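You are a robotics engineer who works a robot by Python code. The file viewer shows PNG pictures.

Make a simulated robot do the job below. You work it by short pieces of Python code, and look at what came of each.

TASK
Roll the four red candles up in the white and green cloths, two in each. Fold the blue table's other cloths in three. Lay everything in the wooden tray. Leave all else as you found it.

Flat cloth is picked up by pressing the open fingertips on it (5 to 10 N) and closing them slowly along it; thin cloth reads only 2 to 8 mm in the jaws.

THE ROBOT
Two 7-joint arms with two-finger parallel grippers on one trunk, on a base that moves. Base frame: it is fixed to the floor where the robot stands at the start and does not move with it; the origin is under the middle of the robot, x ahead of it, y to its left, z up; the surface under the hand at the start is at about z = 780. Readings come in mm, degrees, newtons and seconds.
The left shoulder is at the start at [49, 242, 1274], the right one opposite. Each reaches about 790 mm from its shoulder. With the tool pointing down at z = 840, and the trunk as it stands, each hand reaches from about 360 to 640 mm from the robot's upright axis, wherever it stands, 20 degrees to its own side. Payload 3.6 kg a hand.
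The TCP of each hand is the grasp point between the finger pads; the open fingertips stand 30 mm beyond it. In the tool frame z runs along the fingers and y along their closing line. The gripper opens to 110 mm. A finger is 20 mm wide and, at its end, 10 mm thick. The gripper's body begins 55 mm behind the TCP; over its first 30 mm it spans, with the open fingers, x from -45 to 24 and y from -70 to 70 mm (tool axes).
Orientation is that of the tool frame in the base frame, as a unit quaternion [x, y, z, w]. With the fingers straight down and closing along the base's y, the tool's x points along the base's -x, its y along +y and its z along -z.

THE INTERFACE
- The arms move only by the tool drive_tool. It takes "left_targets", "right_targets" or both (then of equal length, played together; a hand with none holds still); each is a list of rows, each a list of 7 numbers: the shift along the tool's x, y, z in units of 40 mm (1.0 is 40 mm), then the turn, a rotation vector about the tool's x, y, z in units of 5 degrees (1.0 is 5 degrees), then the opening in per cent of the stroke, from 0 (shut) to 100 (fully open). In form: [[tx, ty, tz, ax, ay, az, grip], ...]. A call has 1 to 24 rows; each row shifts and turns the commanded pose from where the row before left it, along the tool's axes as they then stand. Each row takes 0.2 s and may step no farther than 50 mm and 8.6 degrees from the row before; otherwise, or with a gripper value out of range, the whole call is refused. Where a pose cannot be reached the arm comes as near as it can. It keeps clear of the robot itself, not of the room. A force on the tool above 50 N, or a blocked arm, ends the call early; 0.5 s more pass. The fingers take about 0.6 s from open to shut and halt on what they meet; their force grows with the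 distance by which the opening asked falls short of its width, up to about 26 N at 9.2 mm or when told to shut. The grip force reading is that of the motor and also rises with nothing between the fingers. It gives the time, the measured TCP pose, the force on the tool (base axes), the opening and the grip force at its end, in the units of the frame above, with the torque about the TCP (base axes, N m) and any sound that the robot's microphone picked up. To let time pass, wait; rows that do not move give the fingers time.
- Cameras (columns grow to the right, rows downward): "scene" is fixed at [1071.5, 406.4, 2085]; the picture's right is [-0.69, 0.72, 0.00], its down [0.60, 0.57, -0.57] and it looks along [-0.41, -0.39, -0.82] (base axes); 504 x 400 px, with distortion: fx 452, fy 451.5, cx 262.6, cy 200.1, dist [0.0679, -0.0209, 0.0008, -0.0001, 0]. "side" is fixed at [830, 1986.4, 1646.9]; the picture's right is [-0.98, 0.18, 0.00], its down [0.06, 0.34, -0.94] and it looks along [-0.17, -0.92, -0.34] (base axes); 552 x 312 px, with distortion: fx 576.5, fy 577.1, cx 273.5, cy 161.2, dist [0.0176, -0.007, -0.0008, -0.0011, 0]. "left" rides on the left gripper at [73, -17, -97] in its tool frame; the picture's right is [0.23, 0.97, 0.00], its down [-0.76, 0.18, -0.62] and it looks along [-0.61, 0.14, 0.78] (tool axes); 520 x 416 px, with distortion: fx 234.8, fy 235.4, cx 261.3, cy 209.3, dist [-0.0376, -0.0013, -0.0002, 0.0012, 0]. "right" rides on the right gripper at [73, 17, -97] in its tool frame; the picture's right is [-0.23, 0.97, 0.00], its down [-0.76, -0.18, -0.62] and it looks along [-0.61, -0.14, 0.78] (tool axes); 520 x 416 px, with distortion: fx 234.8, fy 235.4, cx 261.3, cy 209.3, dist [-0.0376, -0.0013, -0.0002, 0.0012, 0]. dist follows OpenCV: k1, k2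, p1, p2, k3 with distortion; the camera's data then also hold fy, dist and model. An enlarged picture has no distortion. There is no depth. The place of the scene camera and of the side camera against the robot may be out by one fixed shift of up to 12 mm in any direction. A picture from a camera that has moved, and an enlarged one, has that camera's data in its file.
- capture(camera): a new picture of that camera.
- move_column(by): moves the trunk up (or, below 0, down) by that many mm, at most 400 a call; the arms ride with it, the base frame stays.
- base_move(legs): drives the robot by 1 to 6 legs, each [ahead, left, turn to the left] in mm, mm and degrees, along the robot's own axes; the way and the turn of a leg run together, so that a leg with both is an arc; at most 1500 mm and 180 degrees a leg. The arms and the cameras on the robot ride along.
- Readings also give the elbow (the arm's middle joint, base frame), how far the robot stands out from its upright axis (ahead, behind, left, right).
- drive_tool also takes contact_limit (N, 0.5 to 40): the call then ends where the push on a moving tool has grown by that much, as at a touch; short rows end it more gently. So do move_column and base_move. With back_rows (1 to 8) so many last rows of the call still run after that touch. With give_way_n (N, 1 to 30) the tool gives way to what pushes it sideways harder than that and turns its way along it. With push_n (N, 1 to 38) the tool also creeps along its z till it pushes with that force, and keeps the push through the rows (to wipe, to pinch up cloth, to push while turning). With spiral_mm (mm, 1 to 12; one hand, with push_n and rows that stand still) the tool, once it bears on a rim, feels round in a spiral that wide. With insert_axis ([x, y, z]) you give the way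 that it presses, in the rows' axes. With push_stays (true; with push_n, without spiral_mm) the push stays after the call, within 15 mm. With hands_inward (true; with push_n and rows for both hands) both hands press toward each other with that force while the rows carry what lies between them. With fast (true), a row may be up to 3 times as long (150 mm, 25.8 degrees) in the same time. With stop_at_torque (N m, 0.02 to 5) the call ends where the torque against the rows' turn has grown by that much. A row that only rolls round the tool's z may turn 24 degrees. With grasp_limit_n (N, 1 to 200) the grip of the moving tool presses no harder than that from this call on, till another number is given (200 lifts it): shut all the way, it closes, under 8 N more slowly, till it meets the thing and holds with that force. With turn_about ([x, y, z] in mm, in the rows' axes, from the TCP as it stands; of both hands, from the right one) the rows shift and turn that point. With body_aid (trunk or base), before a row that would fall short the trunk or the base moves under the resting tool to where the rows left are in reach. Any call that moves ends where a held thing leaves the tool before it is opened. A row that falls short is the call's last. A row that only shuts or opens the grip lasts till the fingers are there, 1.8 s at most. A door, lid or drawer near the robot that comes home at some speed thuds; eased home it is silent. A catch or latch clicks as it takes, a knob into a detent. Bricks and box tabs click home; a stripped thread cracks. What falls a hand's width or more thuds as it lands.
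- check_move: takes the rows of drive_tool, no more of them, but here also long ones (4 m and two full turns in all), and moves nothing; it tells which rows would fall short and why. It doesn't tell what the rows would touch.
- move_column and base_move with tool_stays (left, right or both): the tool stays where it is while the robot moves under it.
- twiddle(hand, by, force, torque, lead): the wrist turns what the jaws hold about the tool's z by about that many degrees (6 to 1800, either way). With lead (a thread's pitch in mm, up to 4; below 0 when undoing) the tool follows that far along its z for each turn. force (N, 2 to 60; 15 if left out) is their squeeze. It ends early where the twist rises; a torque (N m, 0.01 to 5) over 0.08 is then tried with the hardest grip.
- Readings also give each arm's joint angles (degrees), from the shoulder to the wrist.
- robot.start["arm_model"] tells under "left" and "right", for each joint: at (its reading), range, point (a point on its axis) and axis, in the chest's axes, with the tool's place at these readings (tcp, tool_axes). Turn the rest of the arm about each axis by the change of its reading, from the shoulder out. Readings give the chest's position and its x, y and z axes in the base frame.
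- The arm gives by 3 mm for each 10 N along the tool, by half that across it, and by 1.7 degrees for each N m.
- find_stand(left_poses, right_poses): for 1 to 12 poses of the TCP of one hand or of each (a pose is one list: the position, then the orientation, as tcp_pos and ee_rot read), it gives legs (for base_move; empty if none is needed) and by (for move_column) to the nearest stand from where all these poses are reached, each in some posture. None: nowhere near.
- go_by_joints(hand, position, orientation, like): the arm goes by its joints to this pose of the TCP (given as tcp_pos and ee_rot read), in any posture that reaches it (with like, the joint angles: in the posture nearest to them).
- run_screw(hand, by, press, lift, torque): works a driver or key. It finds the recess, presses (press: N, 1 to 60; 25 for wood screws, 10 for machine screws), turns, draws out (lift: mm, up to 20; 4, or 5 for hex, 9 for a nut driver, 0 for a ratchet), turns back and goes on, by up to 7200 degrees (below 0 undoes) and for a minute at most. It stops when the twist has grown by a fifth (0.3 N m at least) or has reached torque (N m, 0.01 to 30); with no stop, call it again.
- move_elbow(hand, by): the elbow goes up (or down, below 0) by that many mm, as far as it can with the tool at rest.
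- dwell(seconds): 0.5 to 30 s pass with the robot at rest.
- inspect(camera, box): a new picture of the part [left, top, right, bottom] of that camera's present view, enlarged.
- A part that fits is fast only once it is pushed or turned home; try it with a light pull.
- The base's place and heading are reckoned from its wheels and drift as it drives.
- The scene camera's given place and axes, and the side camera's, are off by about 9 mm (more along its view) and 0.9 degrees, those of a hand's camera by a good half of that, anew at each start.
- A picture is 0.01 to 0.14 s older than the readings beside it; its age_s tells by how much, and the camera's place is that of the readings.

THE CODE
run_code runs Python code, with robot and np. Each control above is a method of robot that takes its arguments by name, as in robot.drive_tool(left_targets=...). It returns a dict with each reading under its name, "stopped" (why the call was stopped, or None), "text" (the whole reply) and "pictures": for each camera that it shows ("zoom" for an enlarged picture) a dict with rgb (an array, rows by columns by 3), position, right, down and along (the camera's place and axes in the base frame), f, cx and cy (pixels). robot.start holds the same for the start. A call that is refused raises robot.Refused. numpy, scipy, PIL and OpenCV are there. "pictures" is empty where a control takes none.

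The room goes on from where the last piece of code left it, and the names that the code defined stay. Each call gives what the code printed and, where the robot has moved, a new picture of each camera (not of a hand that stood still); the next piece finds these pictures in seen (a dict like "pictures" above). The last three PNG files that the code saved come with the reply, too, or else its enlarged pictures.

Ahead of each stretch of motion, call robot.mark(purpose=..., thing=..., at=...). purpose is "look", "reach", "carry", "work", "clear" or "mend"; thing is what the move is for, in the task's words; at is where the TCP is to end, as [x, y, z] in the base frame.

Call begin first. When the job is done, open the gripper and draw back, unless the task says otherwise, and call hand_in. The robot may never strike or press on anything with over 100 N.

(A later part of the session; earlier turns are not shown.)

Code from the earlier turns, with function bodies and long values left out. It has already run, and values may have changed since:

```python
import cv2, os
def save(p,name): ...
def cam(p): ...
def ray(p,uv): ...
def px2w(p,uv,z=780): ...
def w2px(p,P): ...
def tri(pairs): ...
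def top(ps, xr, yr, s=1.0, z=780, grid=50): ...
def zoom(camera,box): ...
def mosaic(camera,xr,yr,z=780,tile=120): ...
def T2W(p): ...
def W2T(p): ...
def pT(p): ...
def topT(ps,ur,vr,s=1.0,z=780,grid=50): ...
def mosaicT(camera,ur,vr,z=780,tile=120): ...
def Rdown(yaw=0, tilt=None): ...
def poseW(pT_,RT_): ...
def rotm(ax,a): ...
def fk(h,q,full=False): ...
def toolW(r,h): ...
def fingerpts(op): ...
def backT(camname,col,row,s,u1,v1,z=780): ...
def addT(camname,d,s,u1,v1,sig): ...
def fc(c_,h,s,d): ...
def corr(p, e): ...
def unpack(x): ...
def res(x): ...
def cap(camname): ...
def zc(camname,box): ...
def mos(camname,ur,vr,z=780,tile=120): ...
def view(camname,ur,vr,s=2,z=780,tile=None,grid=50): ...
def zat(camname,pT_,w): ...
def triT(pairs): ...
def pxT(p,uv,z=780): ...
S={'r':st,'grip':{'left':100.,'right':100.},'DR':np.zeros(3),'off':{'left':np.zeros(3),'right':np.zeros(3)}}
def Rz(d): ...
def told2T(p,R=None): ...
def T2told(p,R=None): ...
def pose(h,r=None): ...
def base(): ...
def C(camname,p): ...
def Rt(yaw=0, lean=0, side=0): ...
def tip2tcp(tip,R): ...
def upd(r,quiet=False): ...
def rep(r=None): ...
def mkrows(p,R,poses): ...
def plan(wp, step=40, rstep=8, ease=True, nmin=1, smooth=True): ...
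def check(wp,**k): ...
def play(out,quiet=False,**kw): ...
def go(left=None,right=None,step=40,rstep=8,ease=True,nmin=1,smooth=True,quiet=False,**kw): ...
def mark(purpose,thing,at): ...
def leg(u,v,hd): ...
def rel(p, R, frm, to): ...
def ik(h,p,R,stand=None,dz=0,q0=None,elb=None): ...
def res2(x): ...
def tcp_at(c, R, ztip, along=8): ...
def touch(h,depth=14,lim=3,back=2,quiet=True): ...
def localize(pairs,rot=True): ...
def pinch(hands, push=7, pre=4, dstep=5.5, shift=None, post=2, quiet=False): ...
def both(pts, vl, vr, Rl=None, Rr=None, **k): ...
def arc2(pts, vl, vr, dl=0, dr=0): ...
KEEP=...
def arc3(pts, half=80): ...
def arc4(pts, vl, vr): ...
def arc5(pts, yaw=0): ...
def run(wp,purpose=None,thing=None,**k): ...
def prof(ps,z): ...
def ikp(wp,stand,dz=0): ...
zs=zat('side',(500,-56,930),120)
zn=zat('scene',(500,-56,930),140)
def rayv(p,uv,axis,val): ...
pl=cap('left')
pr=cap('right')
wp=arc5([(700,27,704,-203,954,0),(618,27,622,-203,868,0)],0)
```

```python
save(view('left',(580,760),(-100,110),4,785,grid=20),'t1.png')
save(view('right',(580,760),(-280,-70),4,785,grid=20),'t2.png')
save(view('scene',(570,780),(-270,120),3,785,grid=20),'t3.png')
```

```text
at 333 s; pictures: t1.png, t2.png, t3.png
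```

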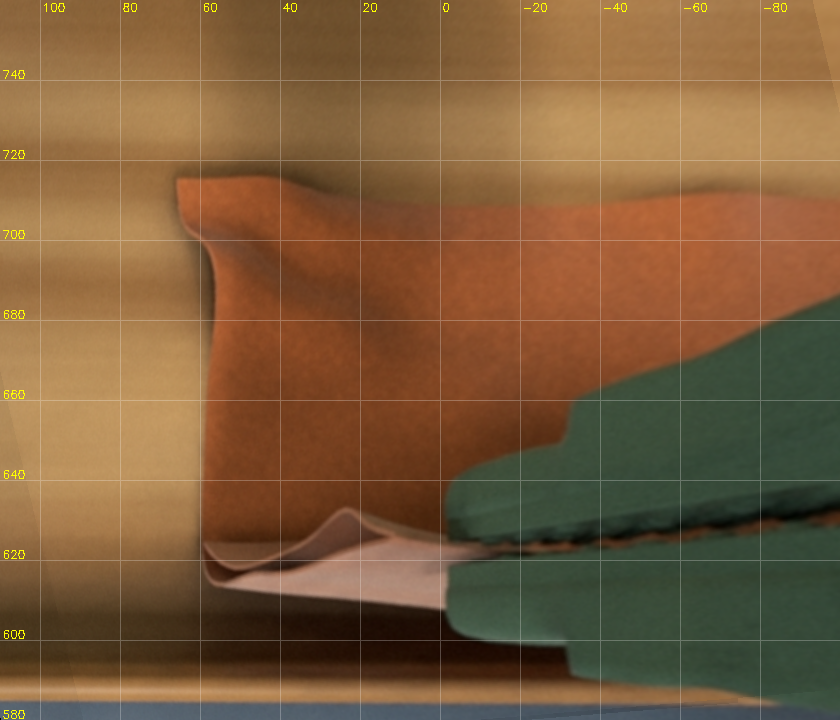

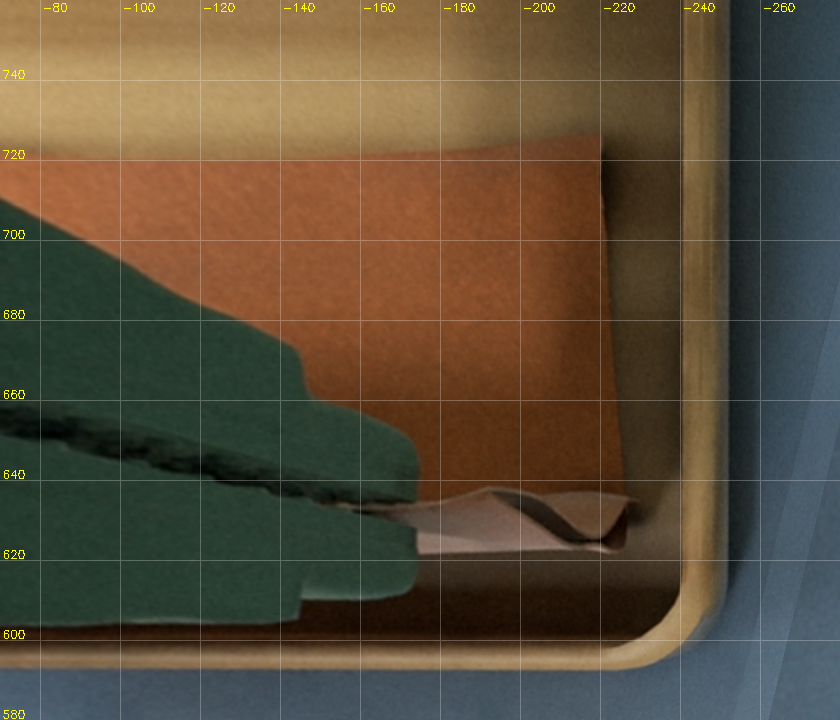

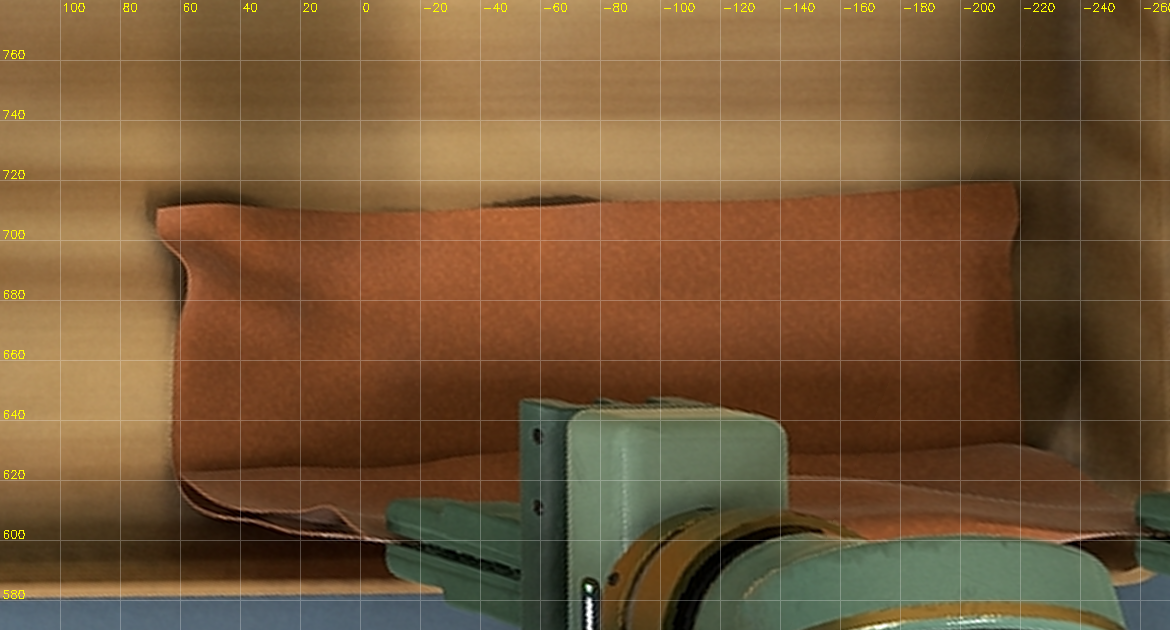

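```python
wp=arc5([(628,27,632,-203,864,0),(660,27,664,-203,832,0),(697,27,702,-203,792,0)],0)
run(wp,'work','orange cloth',step=12)
save(zat('side',(665,-80,800),110)['rgb'],'t1.png')
save(np.hstack([zc('left',(130,40,350,216))['rgb'],zc('right',(160,40,380,216))['rgb']]),'t2.png')
save(view('scene',(570,780),(-270,120),3,787,grid=20),'t3.png')
```

```text
t 335.7 stopped: None base [ 70.6 -84.3   0.5] chest z 1169.7
  l tcp [696.9  27.5 822.9] z [ 0. -0. -1.] y [1.   0.01 0.  ] F [-0.3  0.4  0.3] op 1.9 ff 24.4 elb [ 436.  168. 1038.] q [  72    6  -61   44   87 -106  -24]
  r tcp [ 701.7 -202.5  821.8] z [ 0.01  0.   -1.  ] y [-1.   -0.   -0.01] F [ 0.3  0.5 -0.1] op 2.0 ff 11.1 elb [ 439. -343. 1042.] q [  73    8  -63   48   90 -106  -22]
   left joints allow a turn about the tool's z of : [140.0, -190.0]
   right joints allow a turn about the tool's z of : [190.0, -150.0]
at 336 s; pictures: scene, right, left, side, t1.png, t2.png, t3.png
```

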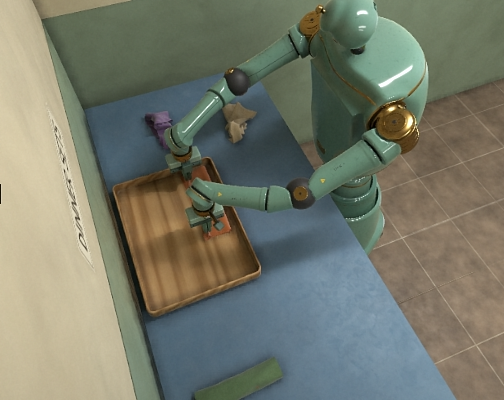

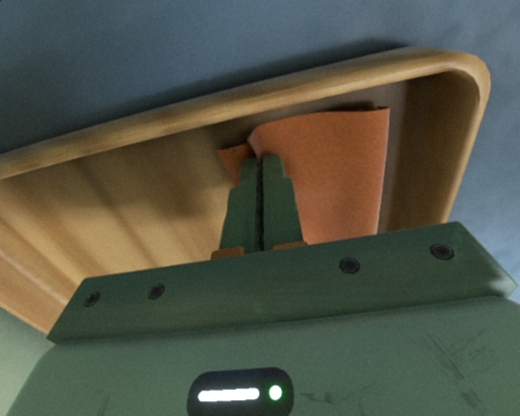

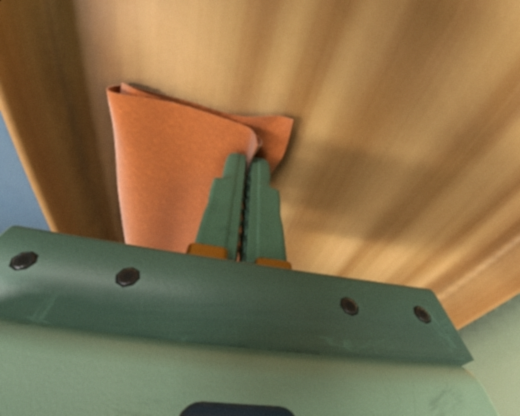

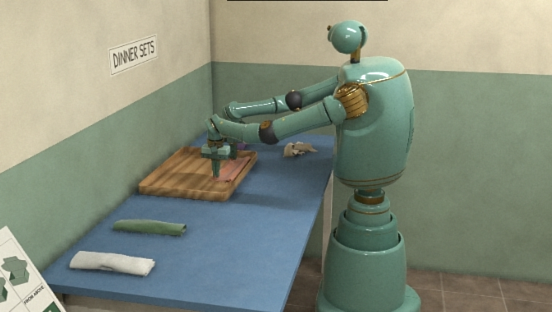

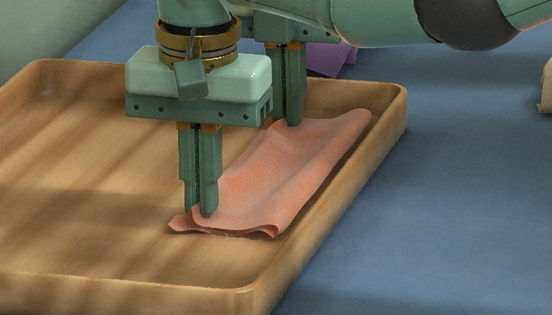

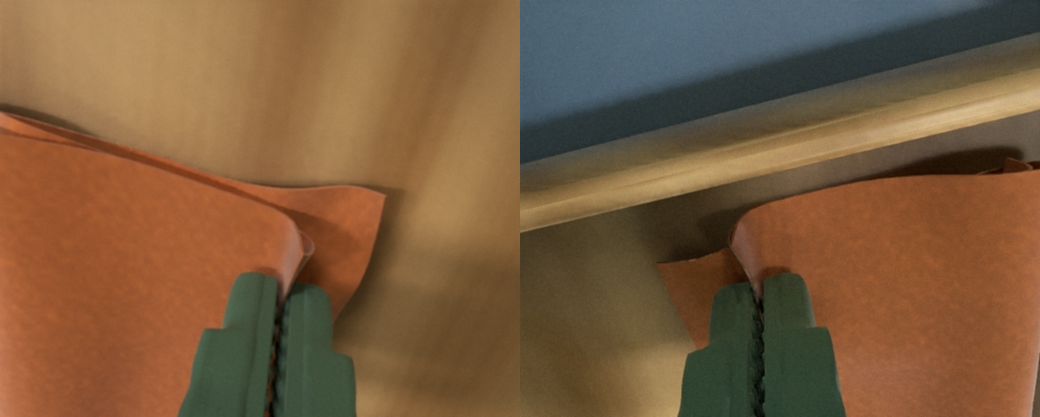

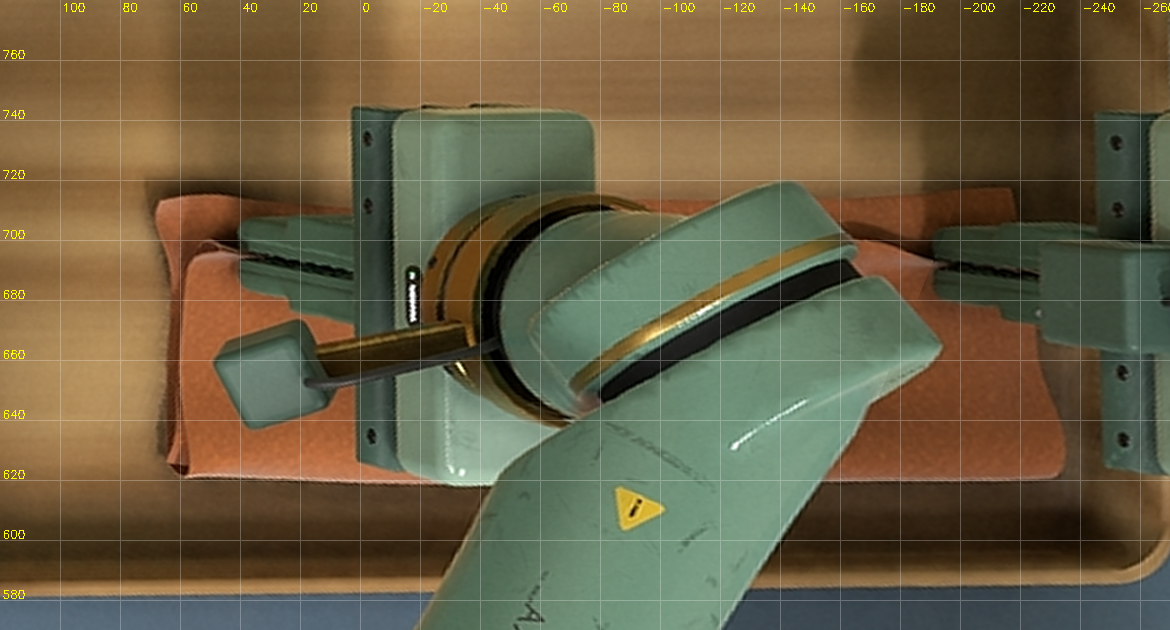

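```python
wp=arc5([(703,27,708,-203,792,0,14),(712,27,717,-203,793,0,20),(708,27,713,-203,830,0,28),(690,27,694,-203,880,0,33)],0)
o=plan(arc5([(703,27,708,-203,792,0,14)],0),nmin=3,ease=False)
mark('clear','orange cloth',(694,-203,910))
play(o,quiet=True)
wp={h:wp[h][1:] for h in wp}
run(wp,step=18)
save(zat('side',(665,-80,800),110)['rgb'],'t1.png')
save(view('left',(580,760),(-230,110),3,788,grid=20),'t2.png')
save(view('scene',(570,780),(-270,120),3,787,grid=20),'t3.png')
```

```text
t 338.7 stopped: None base [ 70.6 -84.3   0.5] chest z 1169.7
  l tcp [689.3  26.9 910.3] z [ 0.  0. -1.] y [ 1. -0.  0.] F [ 0.1  0.1 -0.2] op 33.5 ff 0.1 elb [ 445.  192. 1063.] q [  77   10  -58   58  100 -124   -9]
  r tcp [ 694. -203.  910.] z [-0. -0. -1.] y [-1. -0.  0.] F [ 0.4  0.2 -0.3] op 33.9 ff 0.2 elb [ 448. -365. 1071.] q [  79   12  -61   60  103 -124   -7]
   left joints allow a turn about the tool's z of : [160.0, -180.0]
   right joints allow a turn about the tool's z of : [180.0, -160.0]
at 339 s; pictures: scene, right, left, side, t1.png, t2.png, t3.png
```

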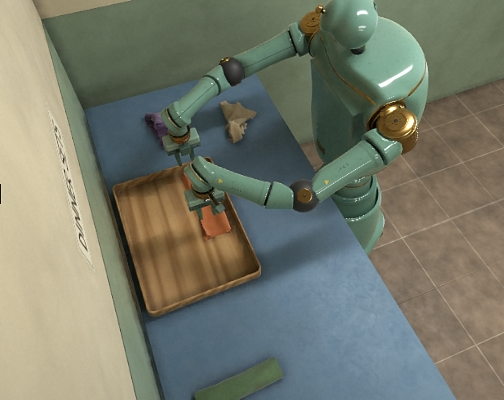

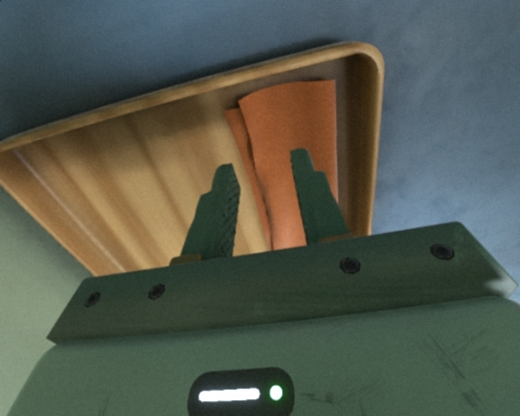

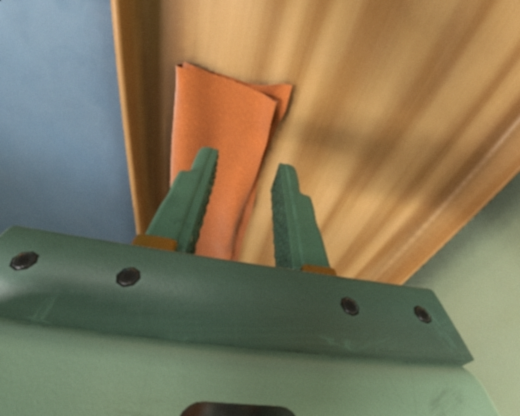

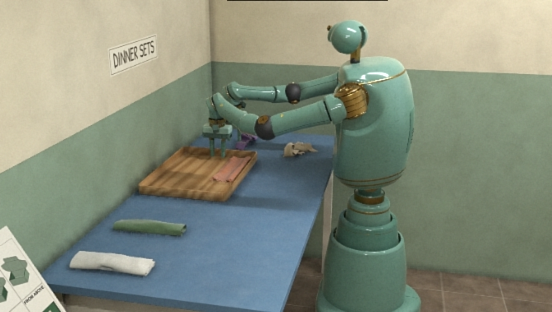

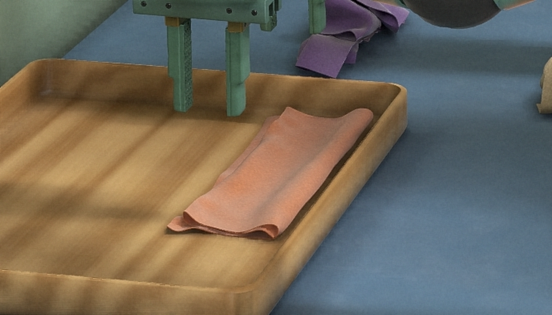

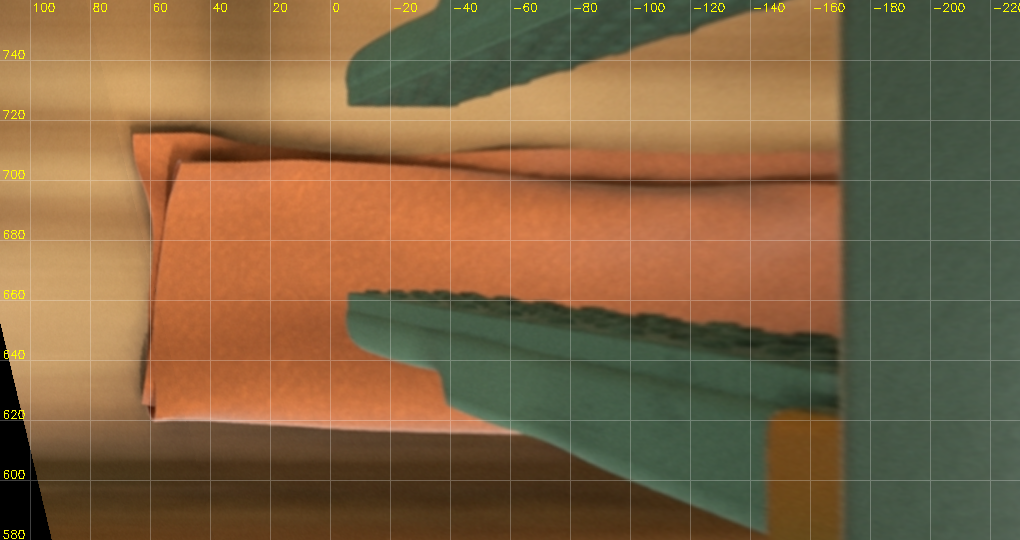

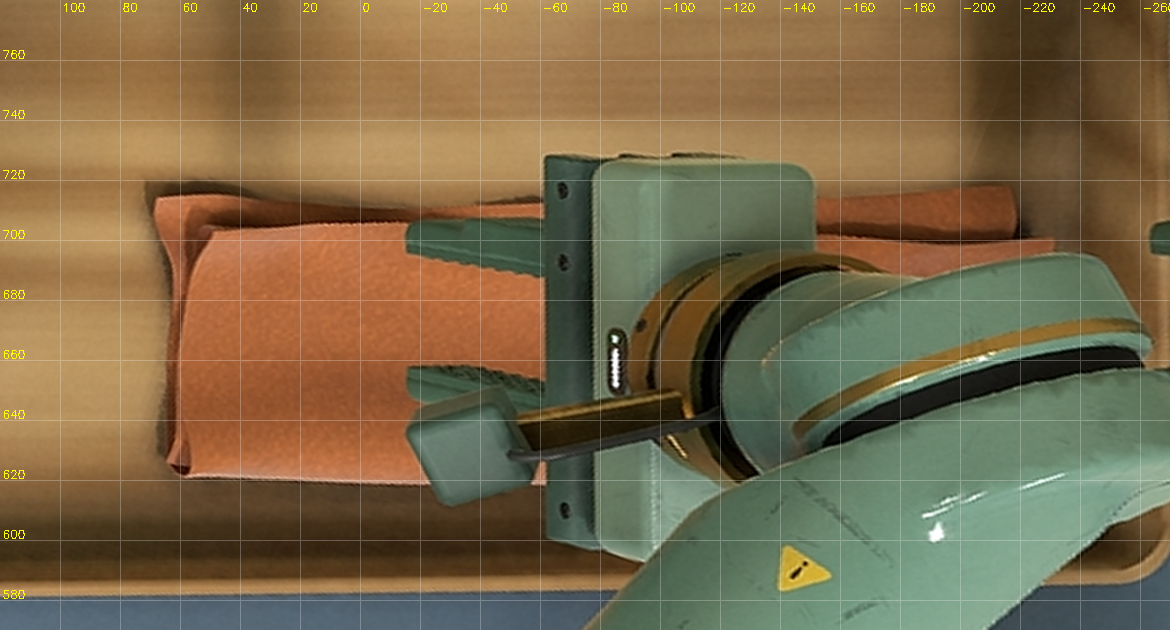

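```python
B1=zat('scene',(420,-405,800),70);B2=zat('side',(420,-405,800),56)
P1=zat('scene',(715,-455,800),66);P2=zat('side',(715,-455,800),50)
def big(p,k=2): return cv2.resize(p['rgb'],None,fx=k,fy=k,interpolation=cv2.INTER_CUBIC)
save(big(B1),'t1.png');save(big(B2),'t2.png')
save(view('scene',(300,540),(-560,-250),3.5,790,grid=20),'t3.png')
print(list(KEEP))
```

```text
['bl', 'pl', 'pr', 'bs', 'ps', 'bd', 'pd']
at 339 s; pictures: t1.png, t2.png, t3.png
```

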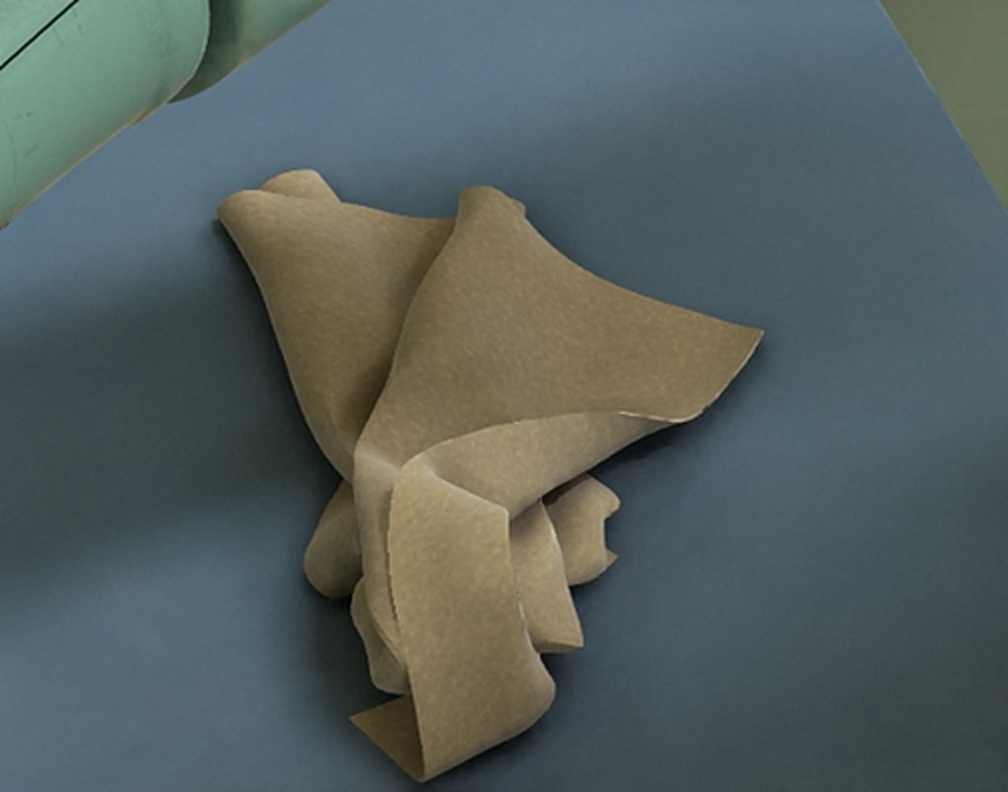

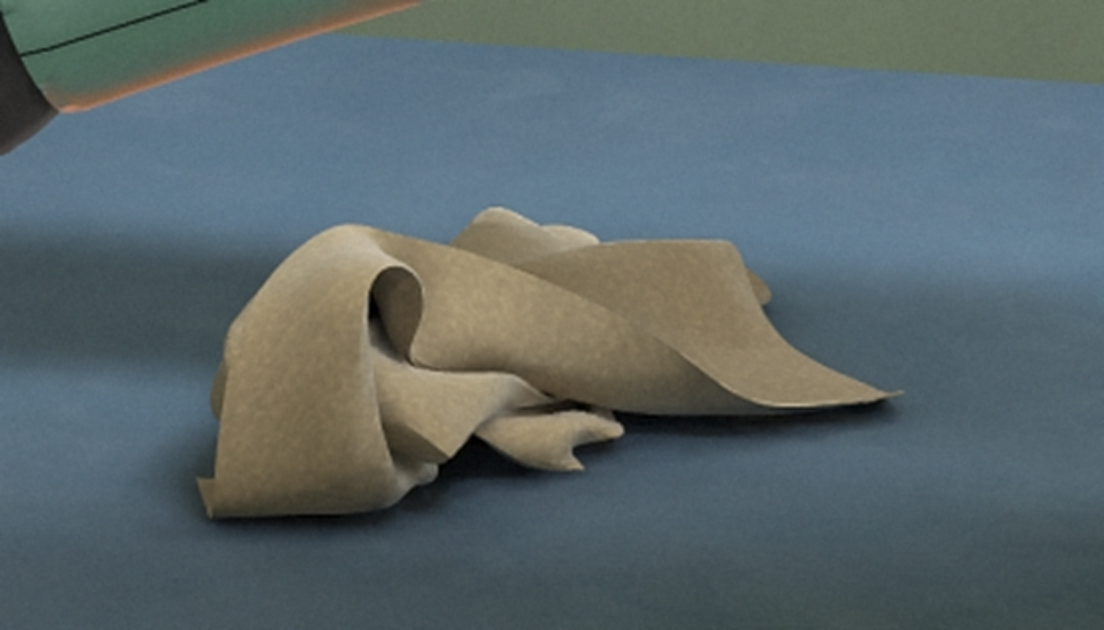

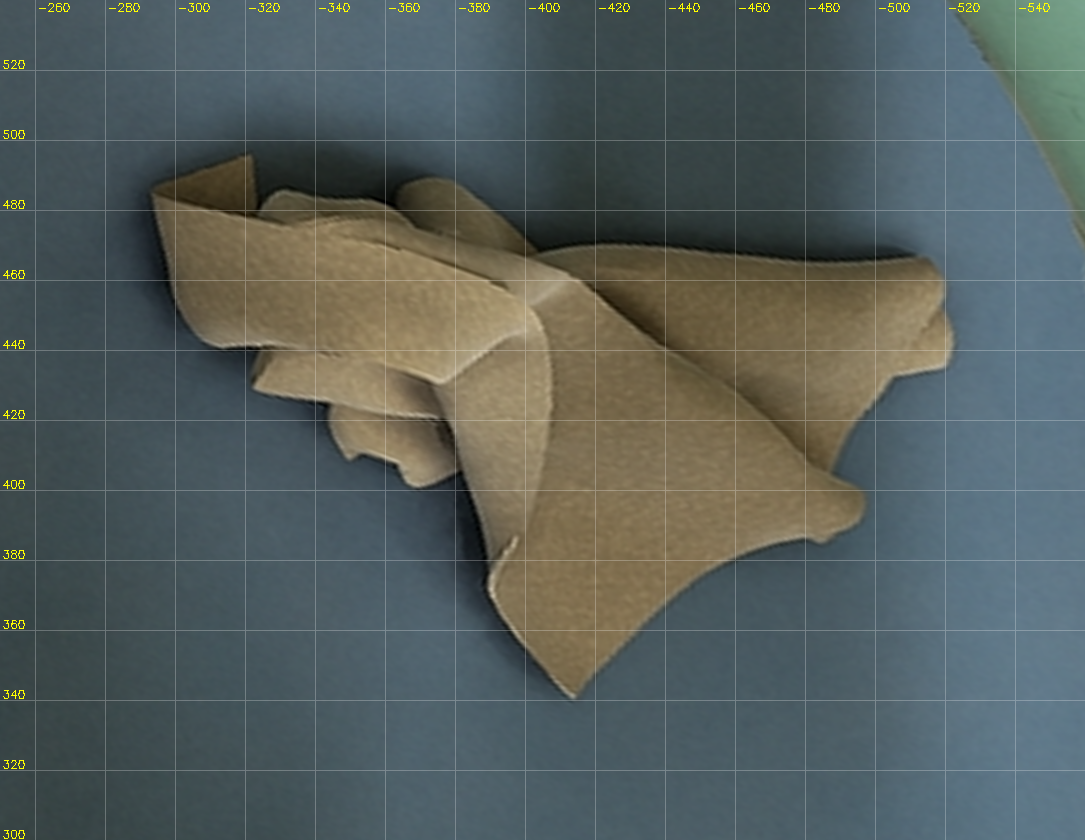

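```python
save(big(KEEP['ps']),'t1.png');save(np.vstack([big(KEEP['pd']),big(P2)]),'t2.png')
save(np.hstack([KEEP['pl']['rgb'],KEEP['pr']['rgb'],KEEP['bl']['rgb']]),'t3.png')
```

```text
at 339 s; pictures: t1.png, t2.png, t3.png
```

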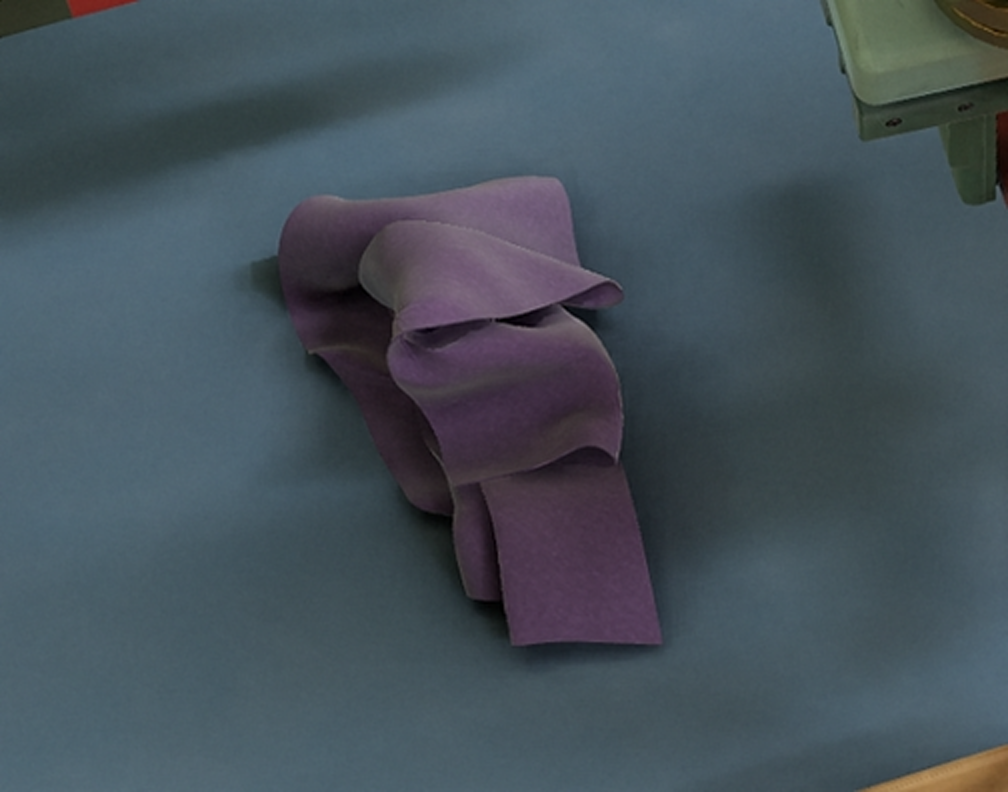

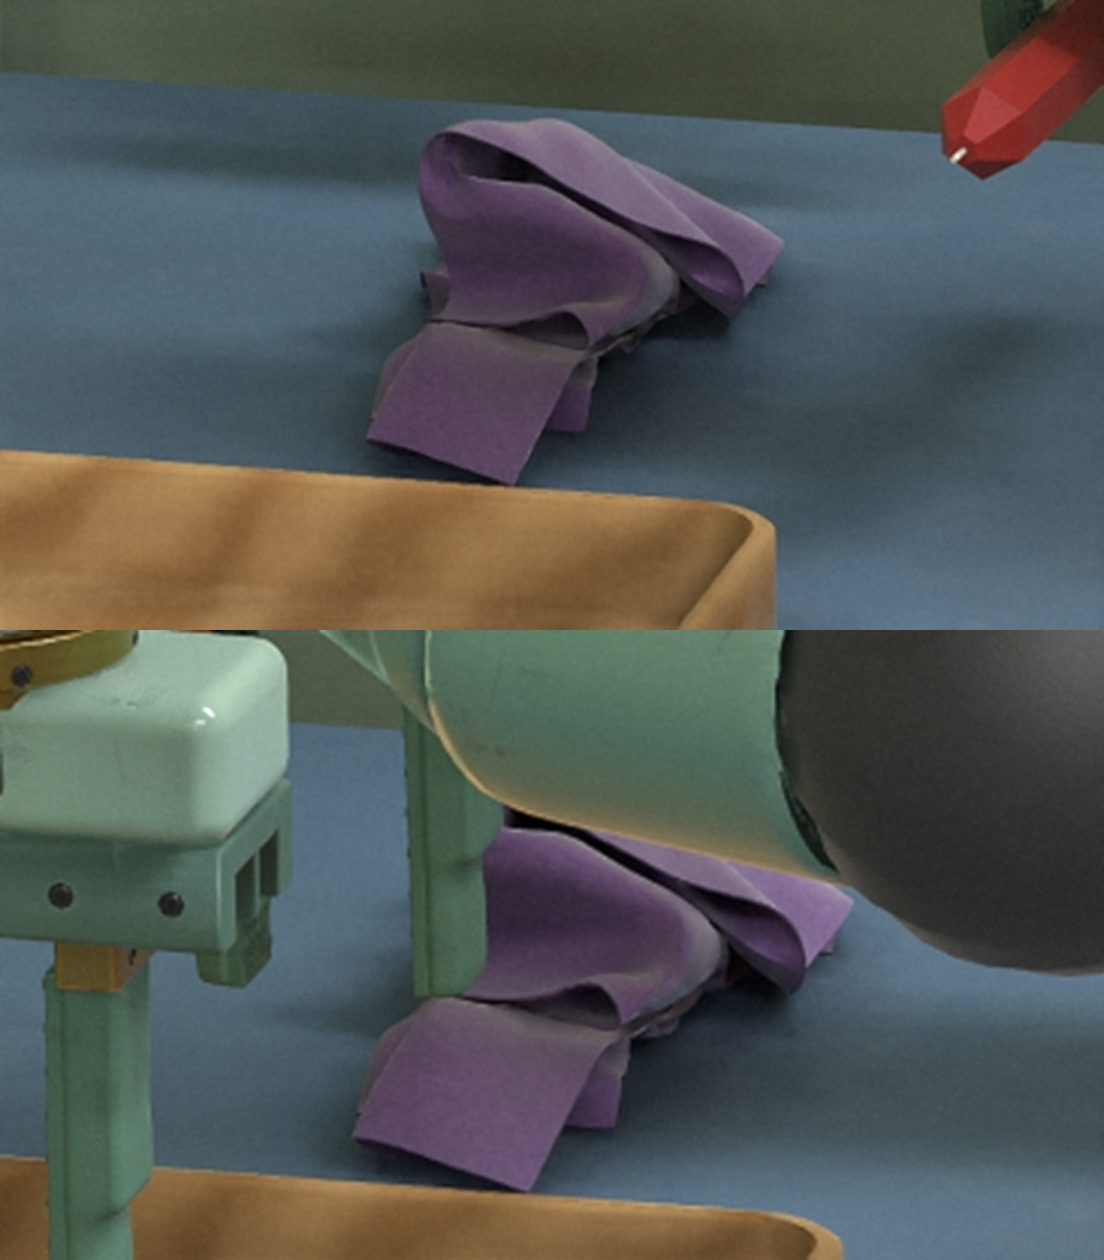

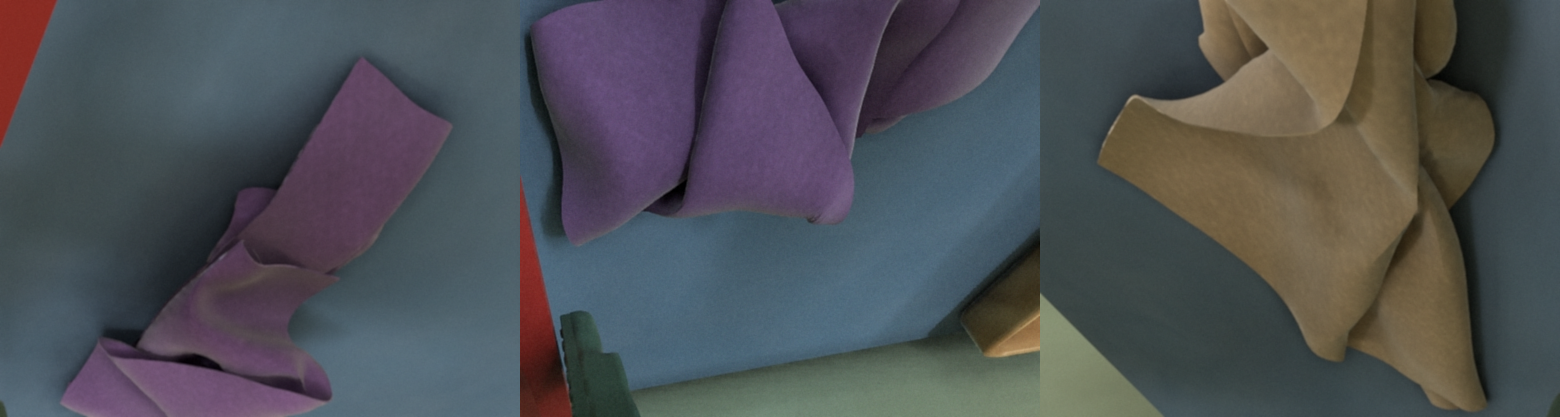

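```python
st=(-30,-230,0)
wp={'left':[(np.array([475,-308,900.]),Rt(-90),None),(np.array([475,-308,812.]),Rt(-90),None)],'right':[(np.array([367,-423,900.]),Rt(43),None),(np.array([367,-423,812.]),Rt(43),None)]}
w2=arc5([(500,-170,470,-360,1000,15),(560,-115,560,-345,1110,45),(570,-115,570,-345,1060,45),(420,-115,420,-345,920,25),(290,-115,290,-345,790,0),(375,-110,375,-350,785,0),(400,-110,400,-350,900,10),(480,-110,480,-350,1035,30)])
ikp({h:wp[h]+w2[h] for h in wp},st)
print()
ikp(arc5([(600,38,600,-202,1035,30),(820,38,820,-202,965,50),(908,38,908,-202,870,60),(836,38,836,-202,795,42)]),(85,-82,0))
print(triT([(B1,(763/2,331/2)),(B2,(903/2,392/2))]),triT([(B1,(349/2,718/2)),(B2,(197/2,479/2))]),triT([(B1,(424/2,781/2)),(B2,(211/2,518/2))]),triT([(B1,(400/2,470/2)),(B2,(345/2,226/2))]))
print([ (k,v) for k,v in S['r'].items() if 'stand' in k or 'axis' in k])
```

```text
l [ 475. -308.  900.] [  76.   -8.  -69.   66.  102. -125.   20.] 0.0 [ 336.  -56. 1054.]
l [ 475. -308.  812.] [  69.   -9.  -73.   57.   88. -110.    7.] 0.0 [ 317.  -66. 1019.]
l [ 492. -170. 1029.] [  95.   21.  -76.   99.  116. -124.   28.] 0.0 [ 354.   98. 1148.]
l [ 539. -115. 1131.] [  97.   31.  -69.  111.   92. -121.   22.] 0.0 [ 335.  148. 1166.]
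l [ 549. -115. 1081.] [  91.   31.  -71.  111.   83. -115.   19.] 0.0 [ 332.  150. 1134.]
l [ 407. -115.  947.] [  84.   36.  -84.  130.   93. -118.   40.] 0.0 [ 313.  173. 1098.]
l [ 290. -115.  820.] [  68.   36.  -92.  129.   93. -110.   39.] 0.0 [ 281.  174. 1024.]
l [ 375. -110.  815.] [  69.   35.  -86.  113.   96. -106.   22.] 0.0 [ 291.  166. 1031.]
l [ 395. -110.  930.] [  85.   37.  -84.  123.  106. -114.   33.] 0.0 [ 313.  175. 1104.]
l [ 465. -110. 1061.] [  99.   36.  -78.  121.  107. -120.   33.] 0.0 [ 324.  171. 1172.]
r [ 367. -423.  900.] [  74.   50.  -76.  125.  112. -116.   68.] 0.0 [ 255. -690. 1077.]
r [ 367. -423.  812.] [  62.   47.  -78.  118.   94. -106.   59.] 0.0 [ 238. -681. 1029.]
r [ 462. -360. 1029.] [  91.   34.  -72.  113.  119. -127.   28.] 0.0 [ 322. -624. 1137.]
r [ 539. -345. 1131.] [  95.   30.  -66.  111.   92. -123.   21.] 0.0 [ 334. -604. 1157.]
r [ 549. -345. 1081.] [  88.   30.  -68.  111.   82. -117.   18.] 0.0 [ 330. -606. 1124.]
r [ 407. -345.  947.] [  81.   36.  -81.  130.   94. -121.   40.] 0.0 [ 307. -632. 1087.]
r [ 290. -345.  820.] [  65.   37.  -88.  129.   93. -113.   38.] 0.0 [ 270. -634. 1015.]
r [ 375. -350.  815.] [  66.   34.  -82.  113.   96. -109.   21.] 0.0 [ 281. -623. 1020.]
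r [ 395. -350.  930.] [  82.   36.  -81.  123.  107. -117.   33.] 0.0 [ 308. -633. 1092.]
r [ 465. -350. 1061.] [  96.   35.  -75.  121.  107. -123.   33.] 0.0 [ 321. -628. 1160.]

l [ 585.   38. 1061.] [  91.   33.  -68.  120.  108. -130.   35.] 0.0 [ 442.  309. 1135.]
l [797.  38. 984.] [ 87.  23. -81.  78.  56. -76.  -4.] 0.0 [ 460.  255. 1106.]
l [882.  38. 885.] [ 81.   3. -92.  31.  33. -35. -10.] 0.0 [ 464.  148. 1067.]
l [816.  38. 817.] [ 78.  10. -91.  46.  53. -51. -17.] 0.0 [ 458.  186. 1052.]
r [ 585. -202. 1061.] [  91.   33.  -69.  120.  108. -130.   34.] 0.0 [ 439. -473. 1136.]
r [ 797. -202.  984.] [ 87.  23. -82.  78.  56. -75.  -5.] 0.0 [ 458. -417. 1107.]
r [ 882. -202.  885.] [ 81.   2. -92.  30.  33. -34. -11.] 0.0 [ 463. -308. 1068.]
r [ 816. -202.  817.] [ 78.  10. -90.  46.  54. -50. -18.] 0.0 [ 456. -347. 1052.]
(array([ 338.6, -418.8,  783.9]), [0.1, 0.1]) (array([ 493.1, -330.4,  778.9]), [0.1, 0.1]) (array([ 482.9, -300.4,  780.4]), [0.5, 0.5]) (array([ 464.6, -359.9,  834.3]), [0.4, 0.4])
[('stands out', [670.0, 320.0, 350.0, 360.0])]
at 339 s; pictures: none, as the robot has not moved
```

```python
mark('reach','beige cloth',(594,-334,910))
upd(robot.base_move(legs=[leg(-30,-215,0)]),True)
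wp={'left':[(np.array([476,-310,875.]),Rt(-90),38)],'right':[(np.array([368,-428,875.]),Rt(43),30)]}
run(wp,'reach','beige cloth',step=36)
save(view('left',(400,620),(-400,-220),4,781,grid=20),'t1.png')
save(view('right',(300,460),(-510,-340),4,782,grid=20),'t2.png')
```

```text
t 342.6 stopped: None base [ -31.8 -217.6   -0.4] chest z 1170.6
  l tcp [ 475.7 -310.5  874.8] z [ 0.  0. -1.] y [ 1. -0.  0.] F [0.2 0.6 0. ] op 36.6 ff 0.1 elb [ 323.  -54. 1039.] q [  72  -10  -69   62   95 -120   15]
  r tcp [ 367.9 -427.6  874.6] z [ 0.  0. -1.] y [-0.68  0.73 -0.  ] F [ 0.1  0.4 -0.3] op 30.9 ff 0.1 elb [ 228. -687. 1054.] q [  65   52  -70  126  107 -116   65]
Traceback (most recent call last):
  File "code12", line 89, in go
    return play(plan(wp,step,rstep,ease,nmin,smooth),quiet,**kw)
  File "code12", line 84, in play
    upd(r,quiet=(quiet or i<parts-1) and not r['stopped'])
    ~~~^^^^^^^^^^^^^^^^^^^^^^^^^^^^^^^^^^^^^^^^^^^^^^^^^^^
  File "code12", line 28, in upd
    if not quiet: rep(r)
                  ~~~^^^
  File "code12", line 36, in rep
    known=set(st.keys())
              ^^^^^^^
AttributeError: 'tuple' object has no attribute 'keys'
at 343 s; pictures: scene, right, left, side
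```

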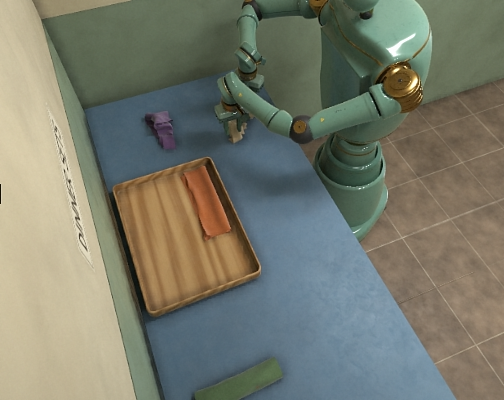

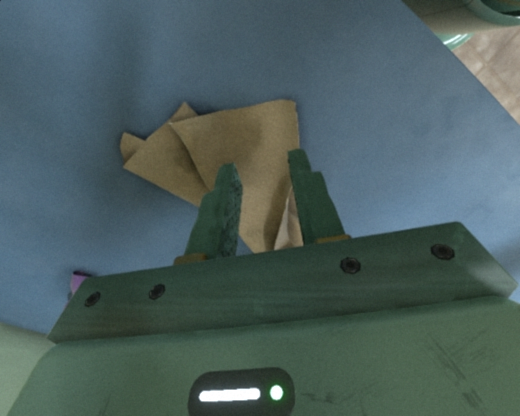

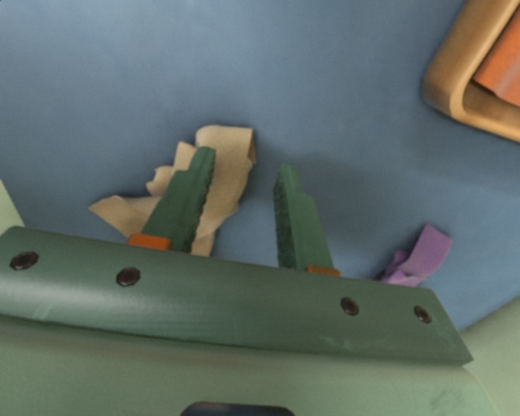

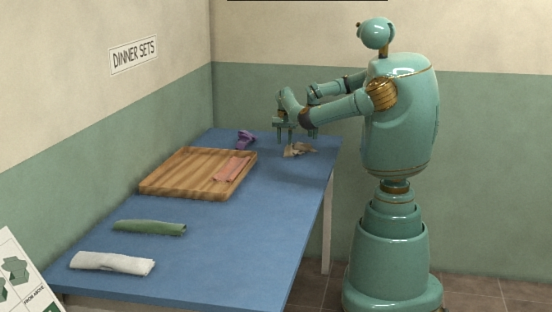

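```python
st=robot.start
rep()
save(view('left',(400,620),(-400,-220),4,781,grid=20),'t1.png')
save(view('right',(300,460),(-510,-340),4,782,grid=20),'t2.png')
ZL=zc('left',(170,105,290,201));save(big(ZL),'t3.png')
```

```text
t 342.6 stopped: None base [ -31.8 -217.6   -0.4] chest z 1170.6
  l tcp [ 475.7 -310.5  874.8] z [ 0.  0. -1.] y [ 1. -0.  0.] F [0.2 0.6 0. ] op 36.6 ff 0.1 elb [ 323.  -54. 1039.] q [  72  -10  -69   62   95 -120   15]
  r tcp [ 367.9 -427.6  874.6] z [ 0.  0. -1.] y [-0.68  0.73 -0.  ] F [ 0.1  0.4 -0.3] op 30.9 ff 0.1 elb [ 228. -687. 1054.] q [  65   52  -70  126  107 -116   65]
   left joints allow a turn about the tool's z of : [180.0, -160.0]
   right joints allow a turn about the tool's z of : [110.0, -250.0]
at 343 s; pictures: t1.png, t2.png, t3.png
```

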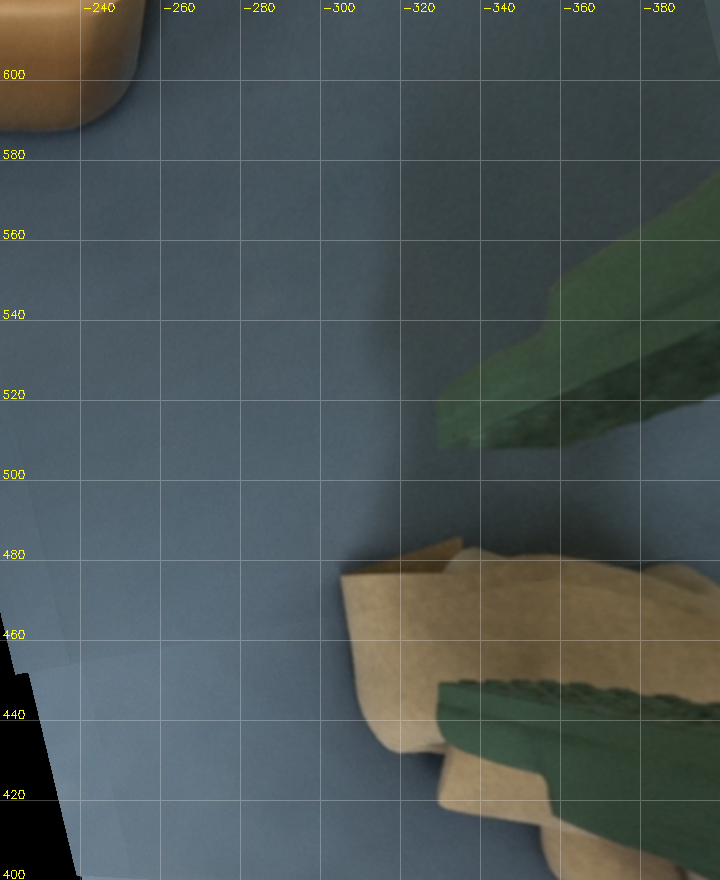

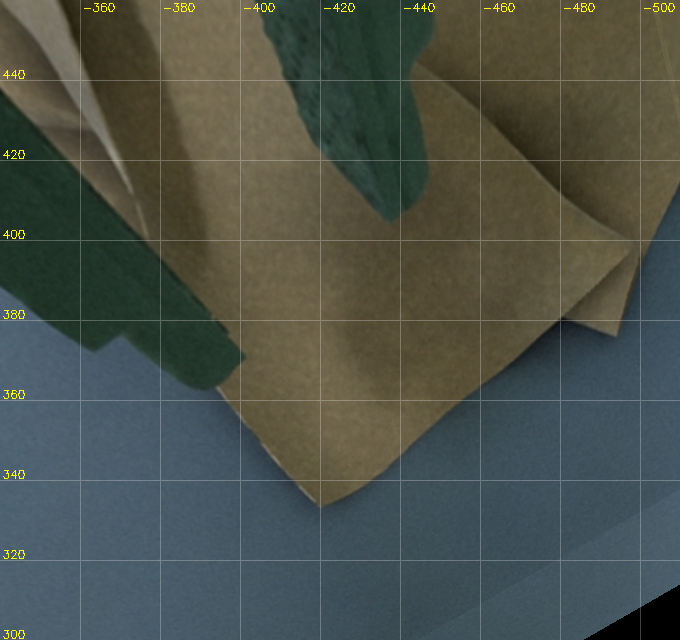

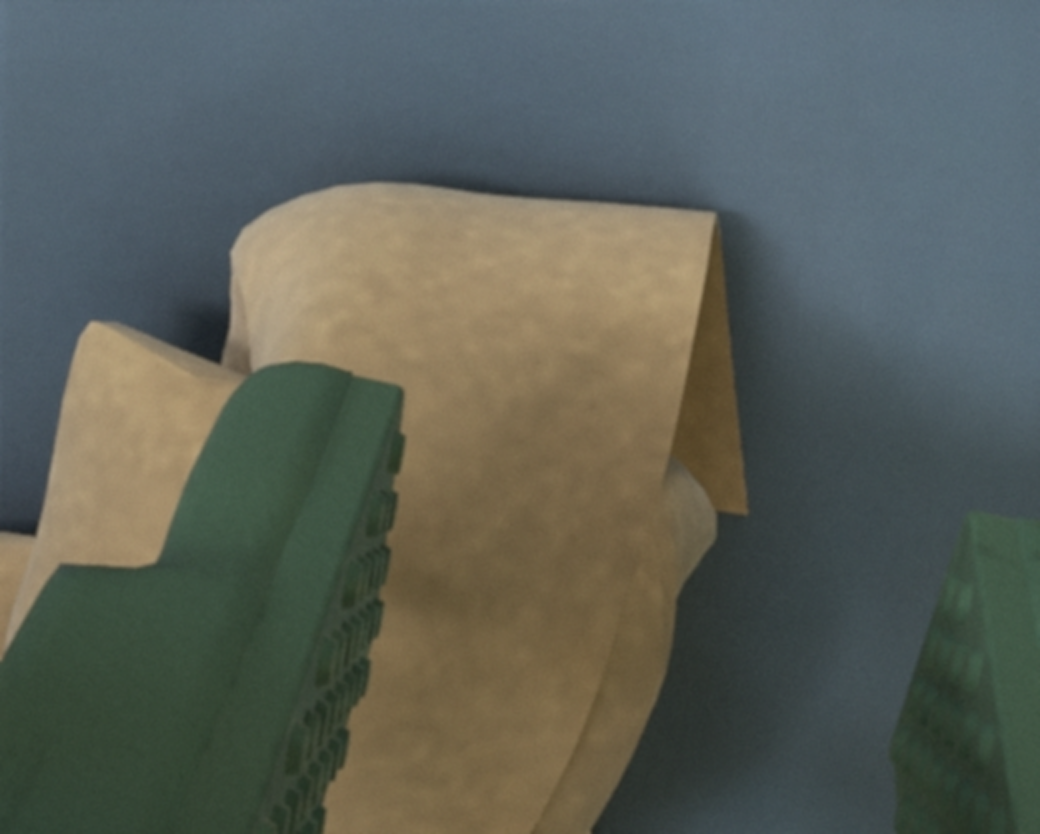

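```python
wp={'left':[(np.array([457,-313,850.]),Rt(-90),62),(np.array([455,-314,817.]),Rt(-90),62)],'right':[(np.array([362,-430,850.]),Rt(42),30),(np.array([361,-430,817.]),Rt(42),30)]}
run(wp,'reach','beige cloth',step=18,quiet=True)
mark('work','beige cloth',(361,-430,811))
pinch(['right'])
ZL=zc('left',(150,85,330,229));save(big(ZL),'t3.png')
```

```text
t 347.2 stopped: None base [ -31.8 -217.6   -0.4] chest z 1170.5
  l tcp [ 455.3 -312.5  817.1] z [ 0.  0. -1.] y [1.   0.01 0.  ] F [-0.1  0.4  0.1] op 61.6 ff 0.0 elb [ 308.  -53. 1009.] q [  66  -10  -72   61   87 -112   12]
  r tcp [ 361.1 -429.5  810.9] z [-0.  0. -1.] y [-0.67  0.74  0.01] F [-0.2  1.5  6.5] op 2.2 ff 11.9 elb [ 211. -682. 1023.] q [  55   51  -71  121   94 -108   58]
   left_mean force : [0.09, 0.35, 0.08]
   right_mean force : [-0.02, 0.62, 5.4]
   right joints allow a turn about the tool's z of : [110.0, -230.0]
at 347 s; pictures: scene, right, left, side, t3.png
```

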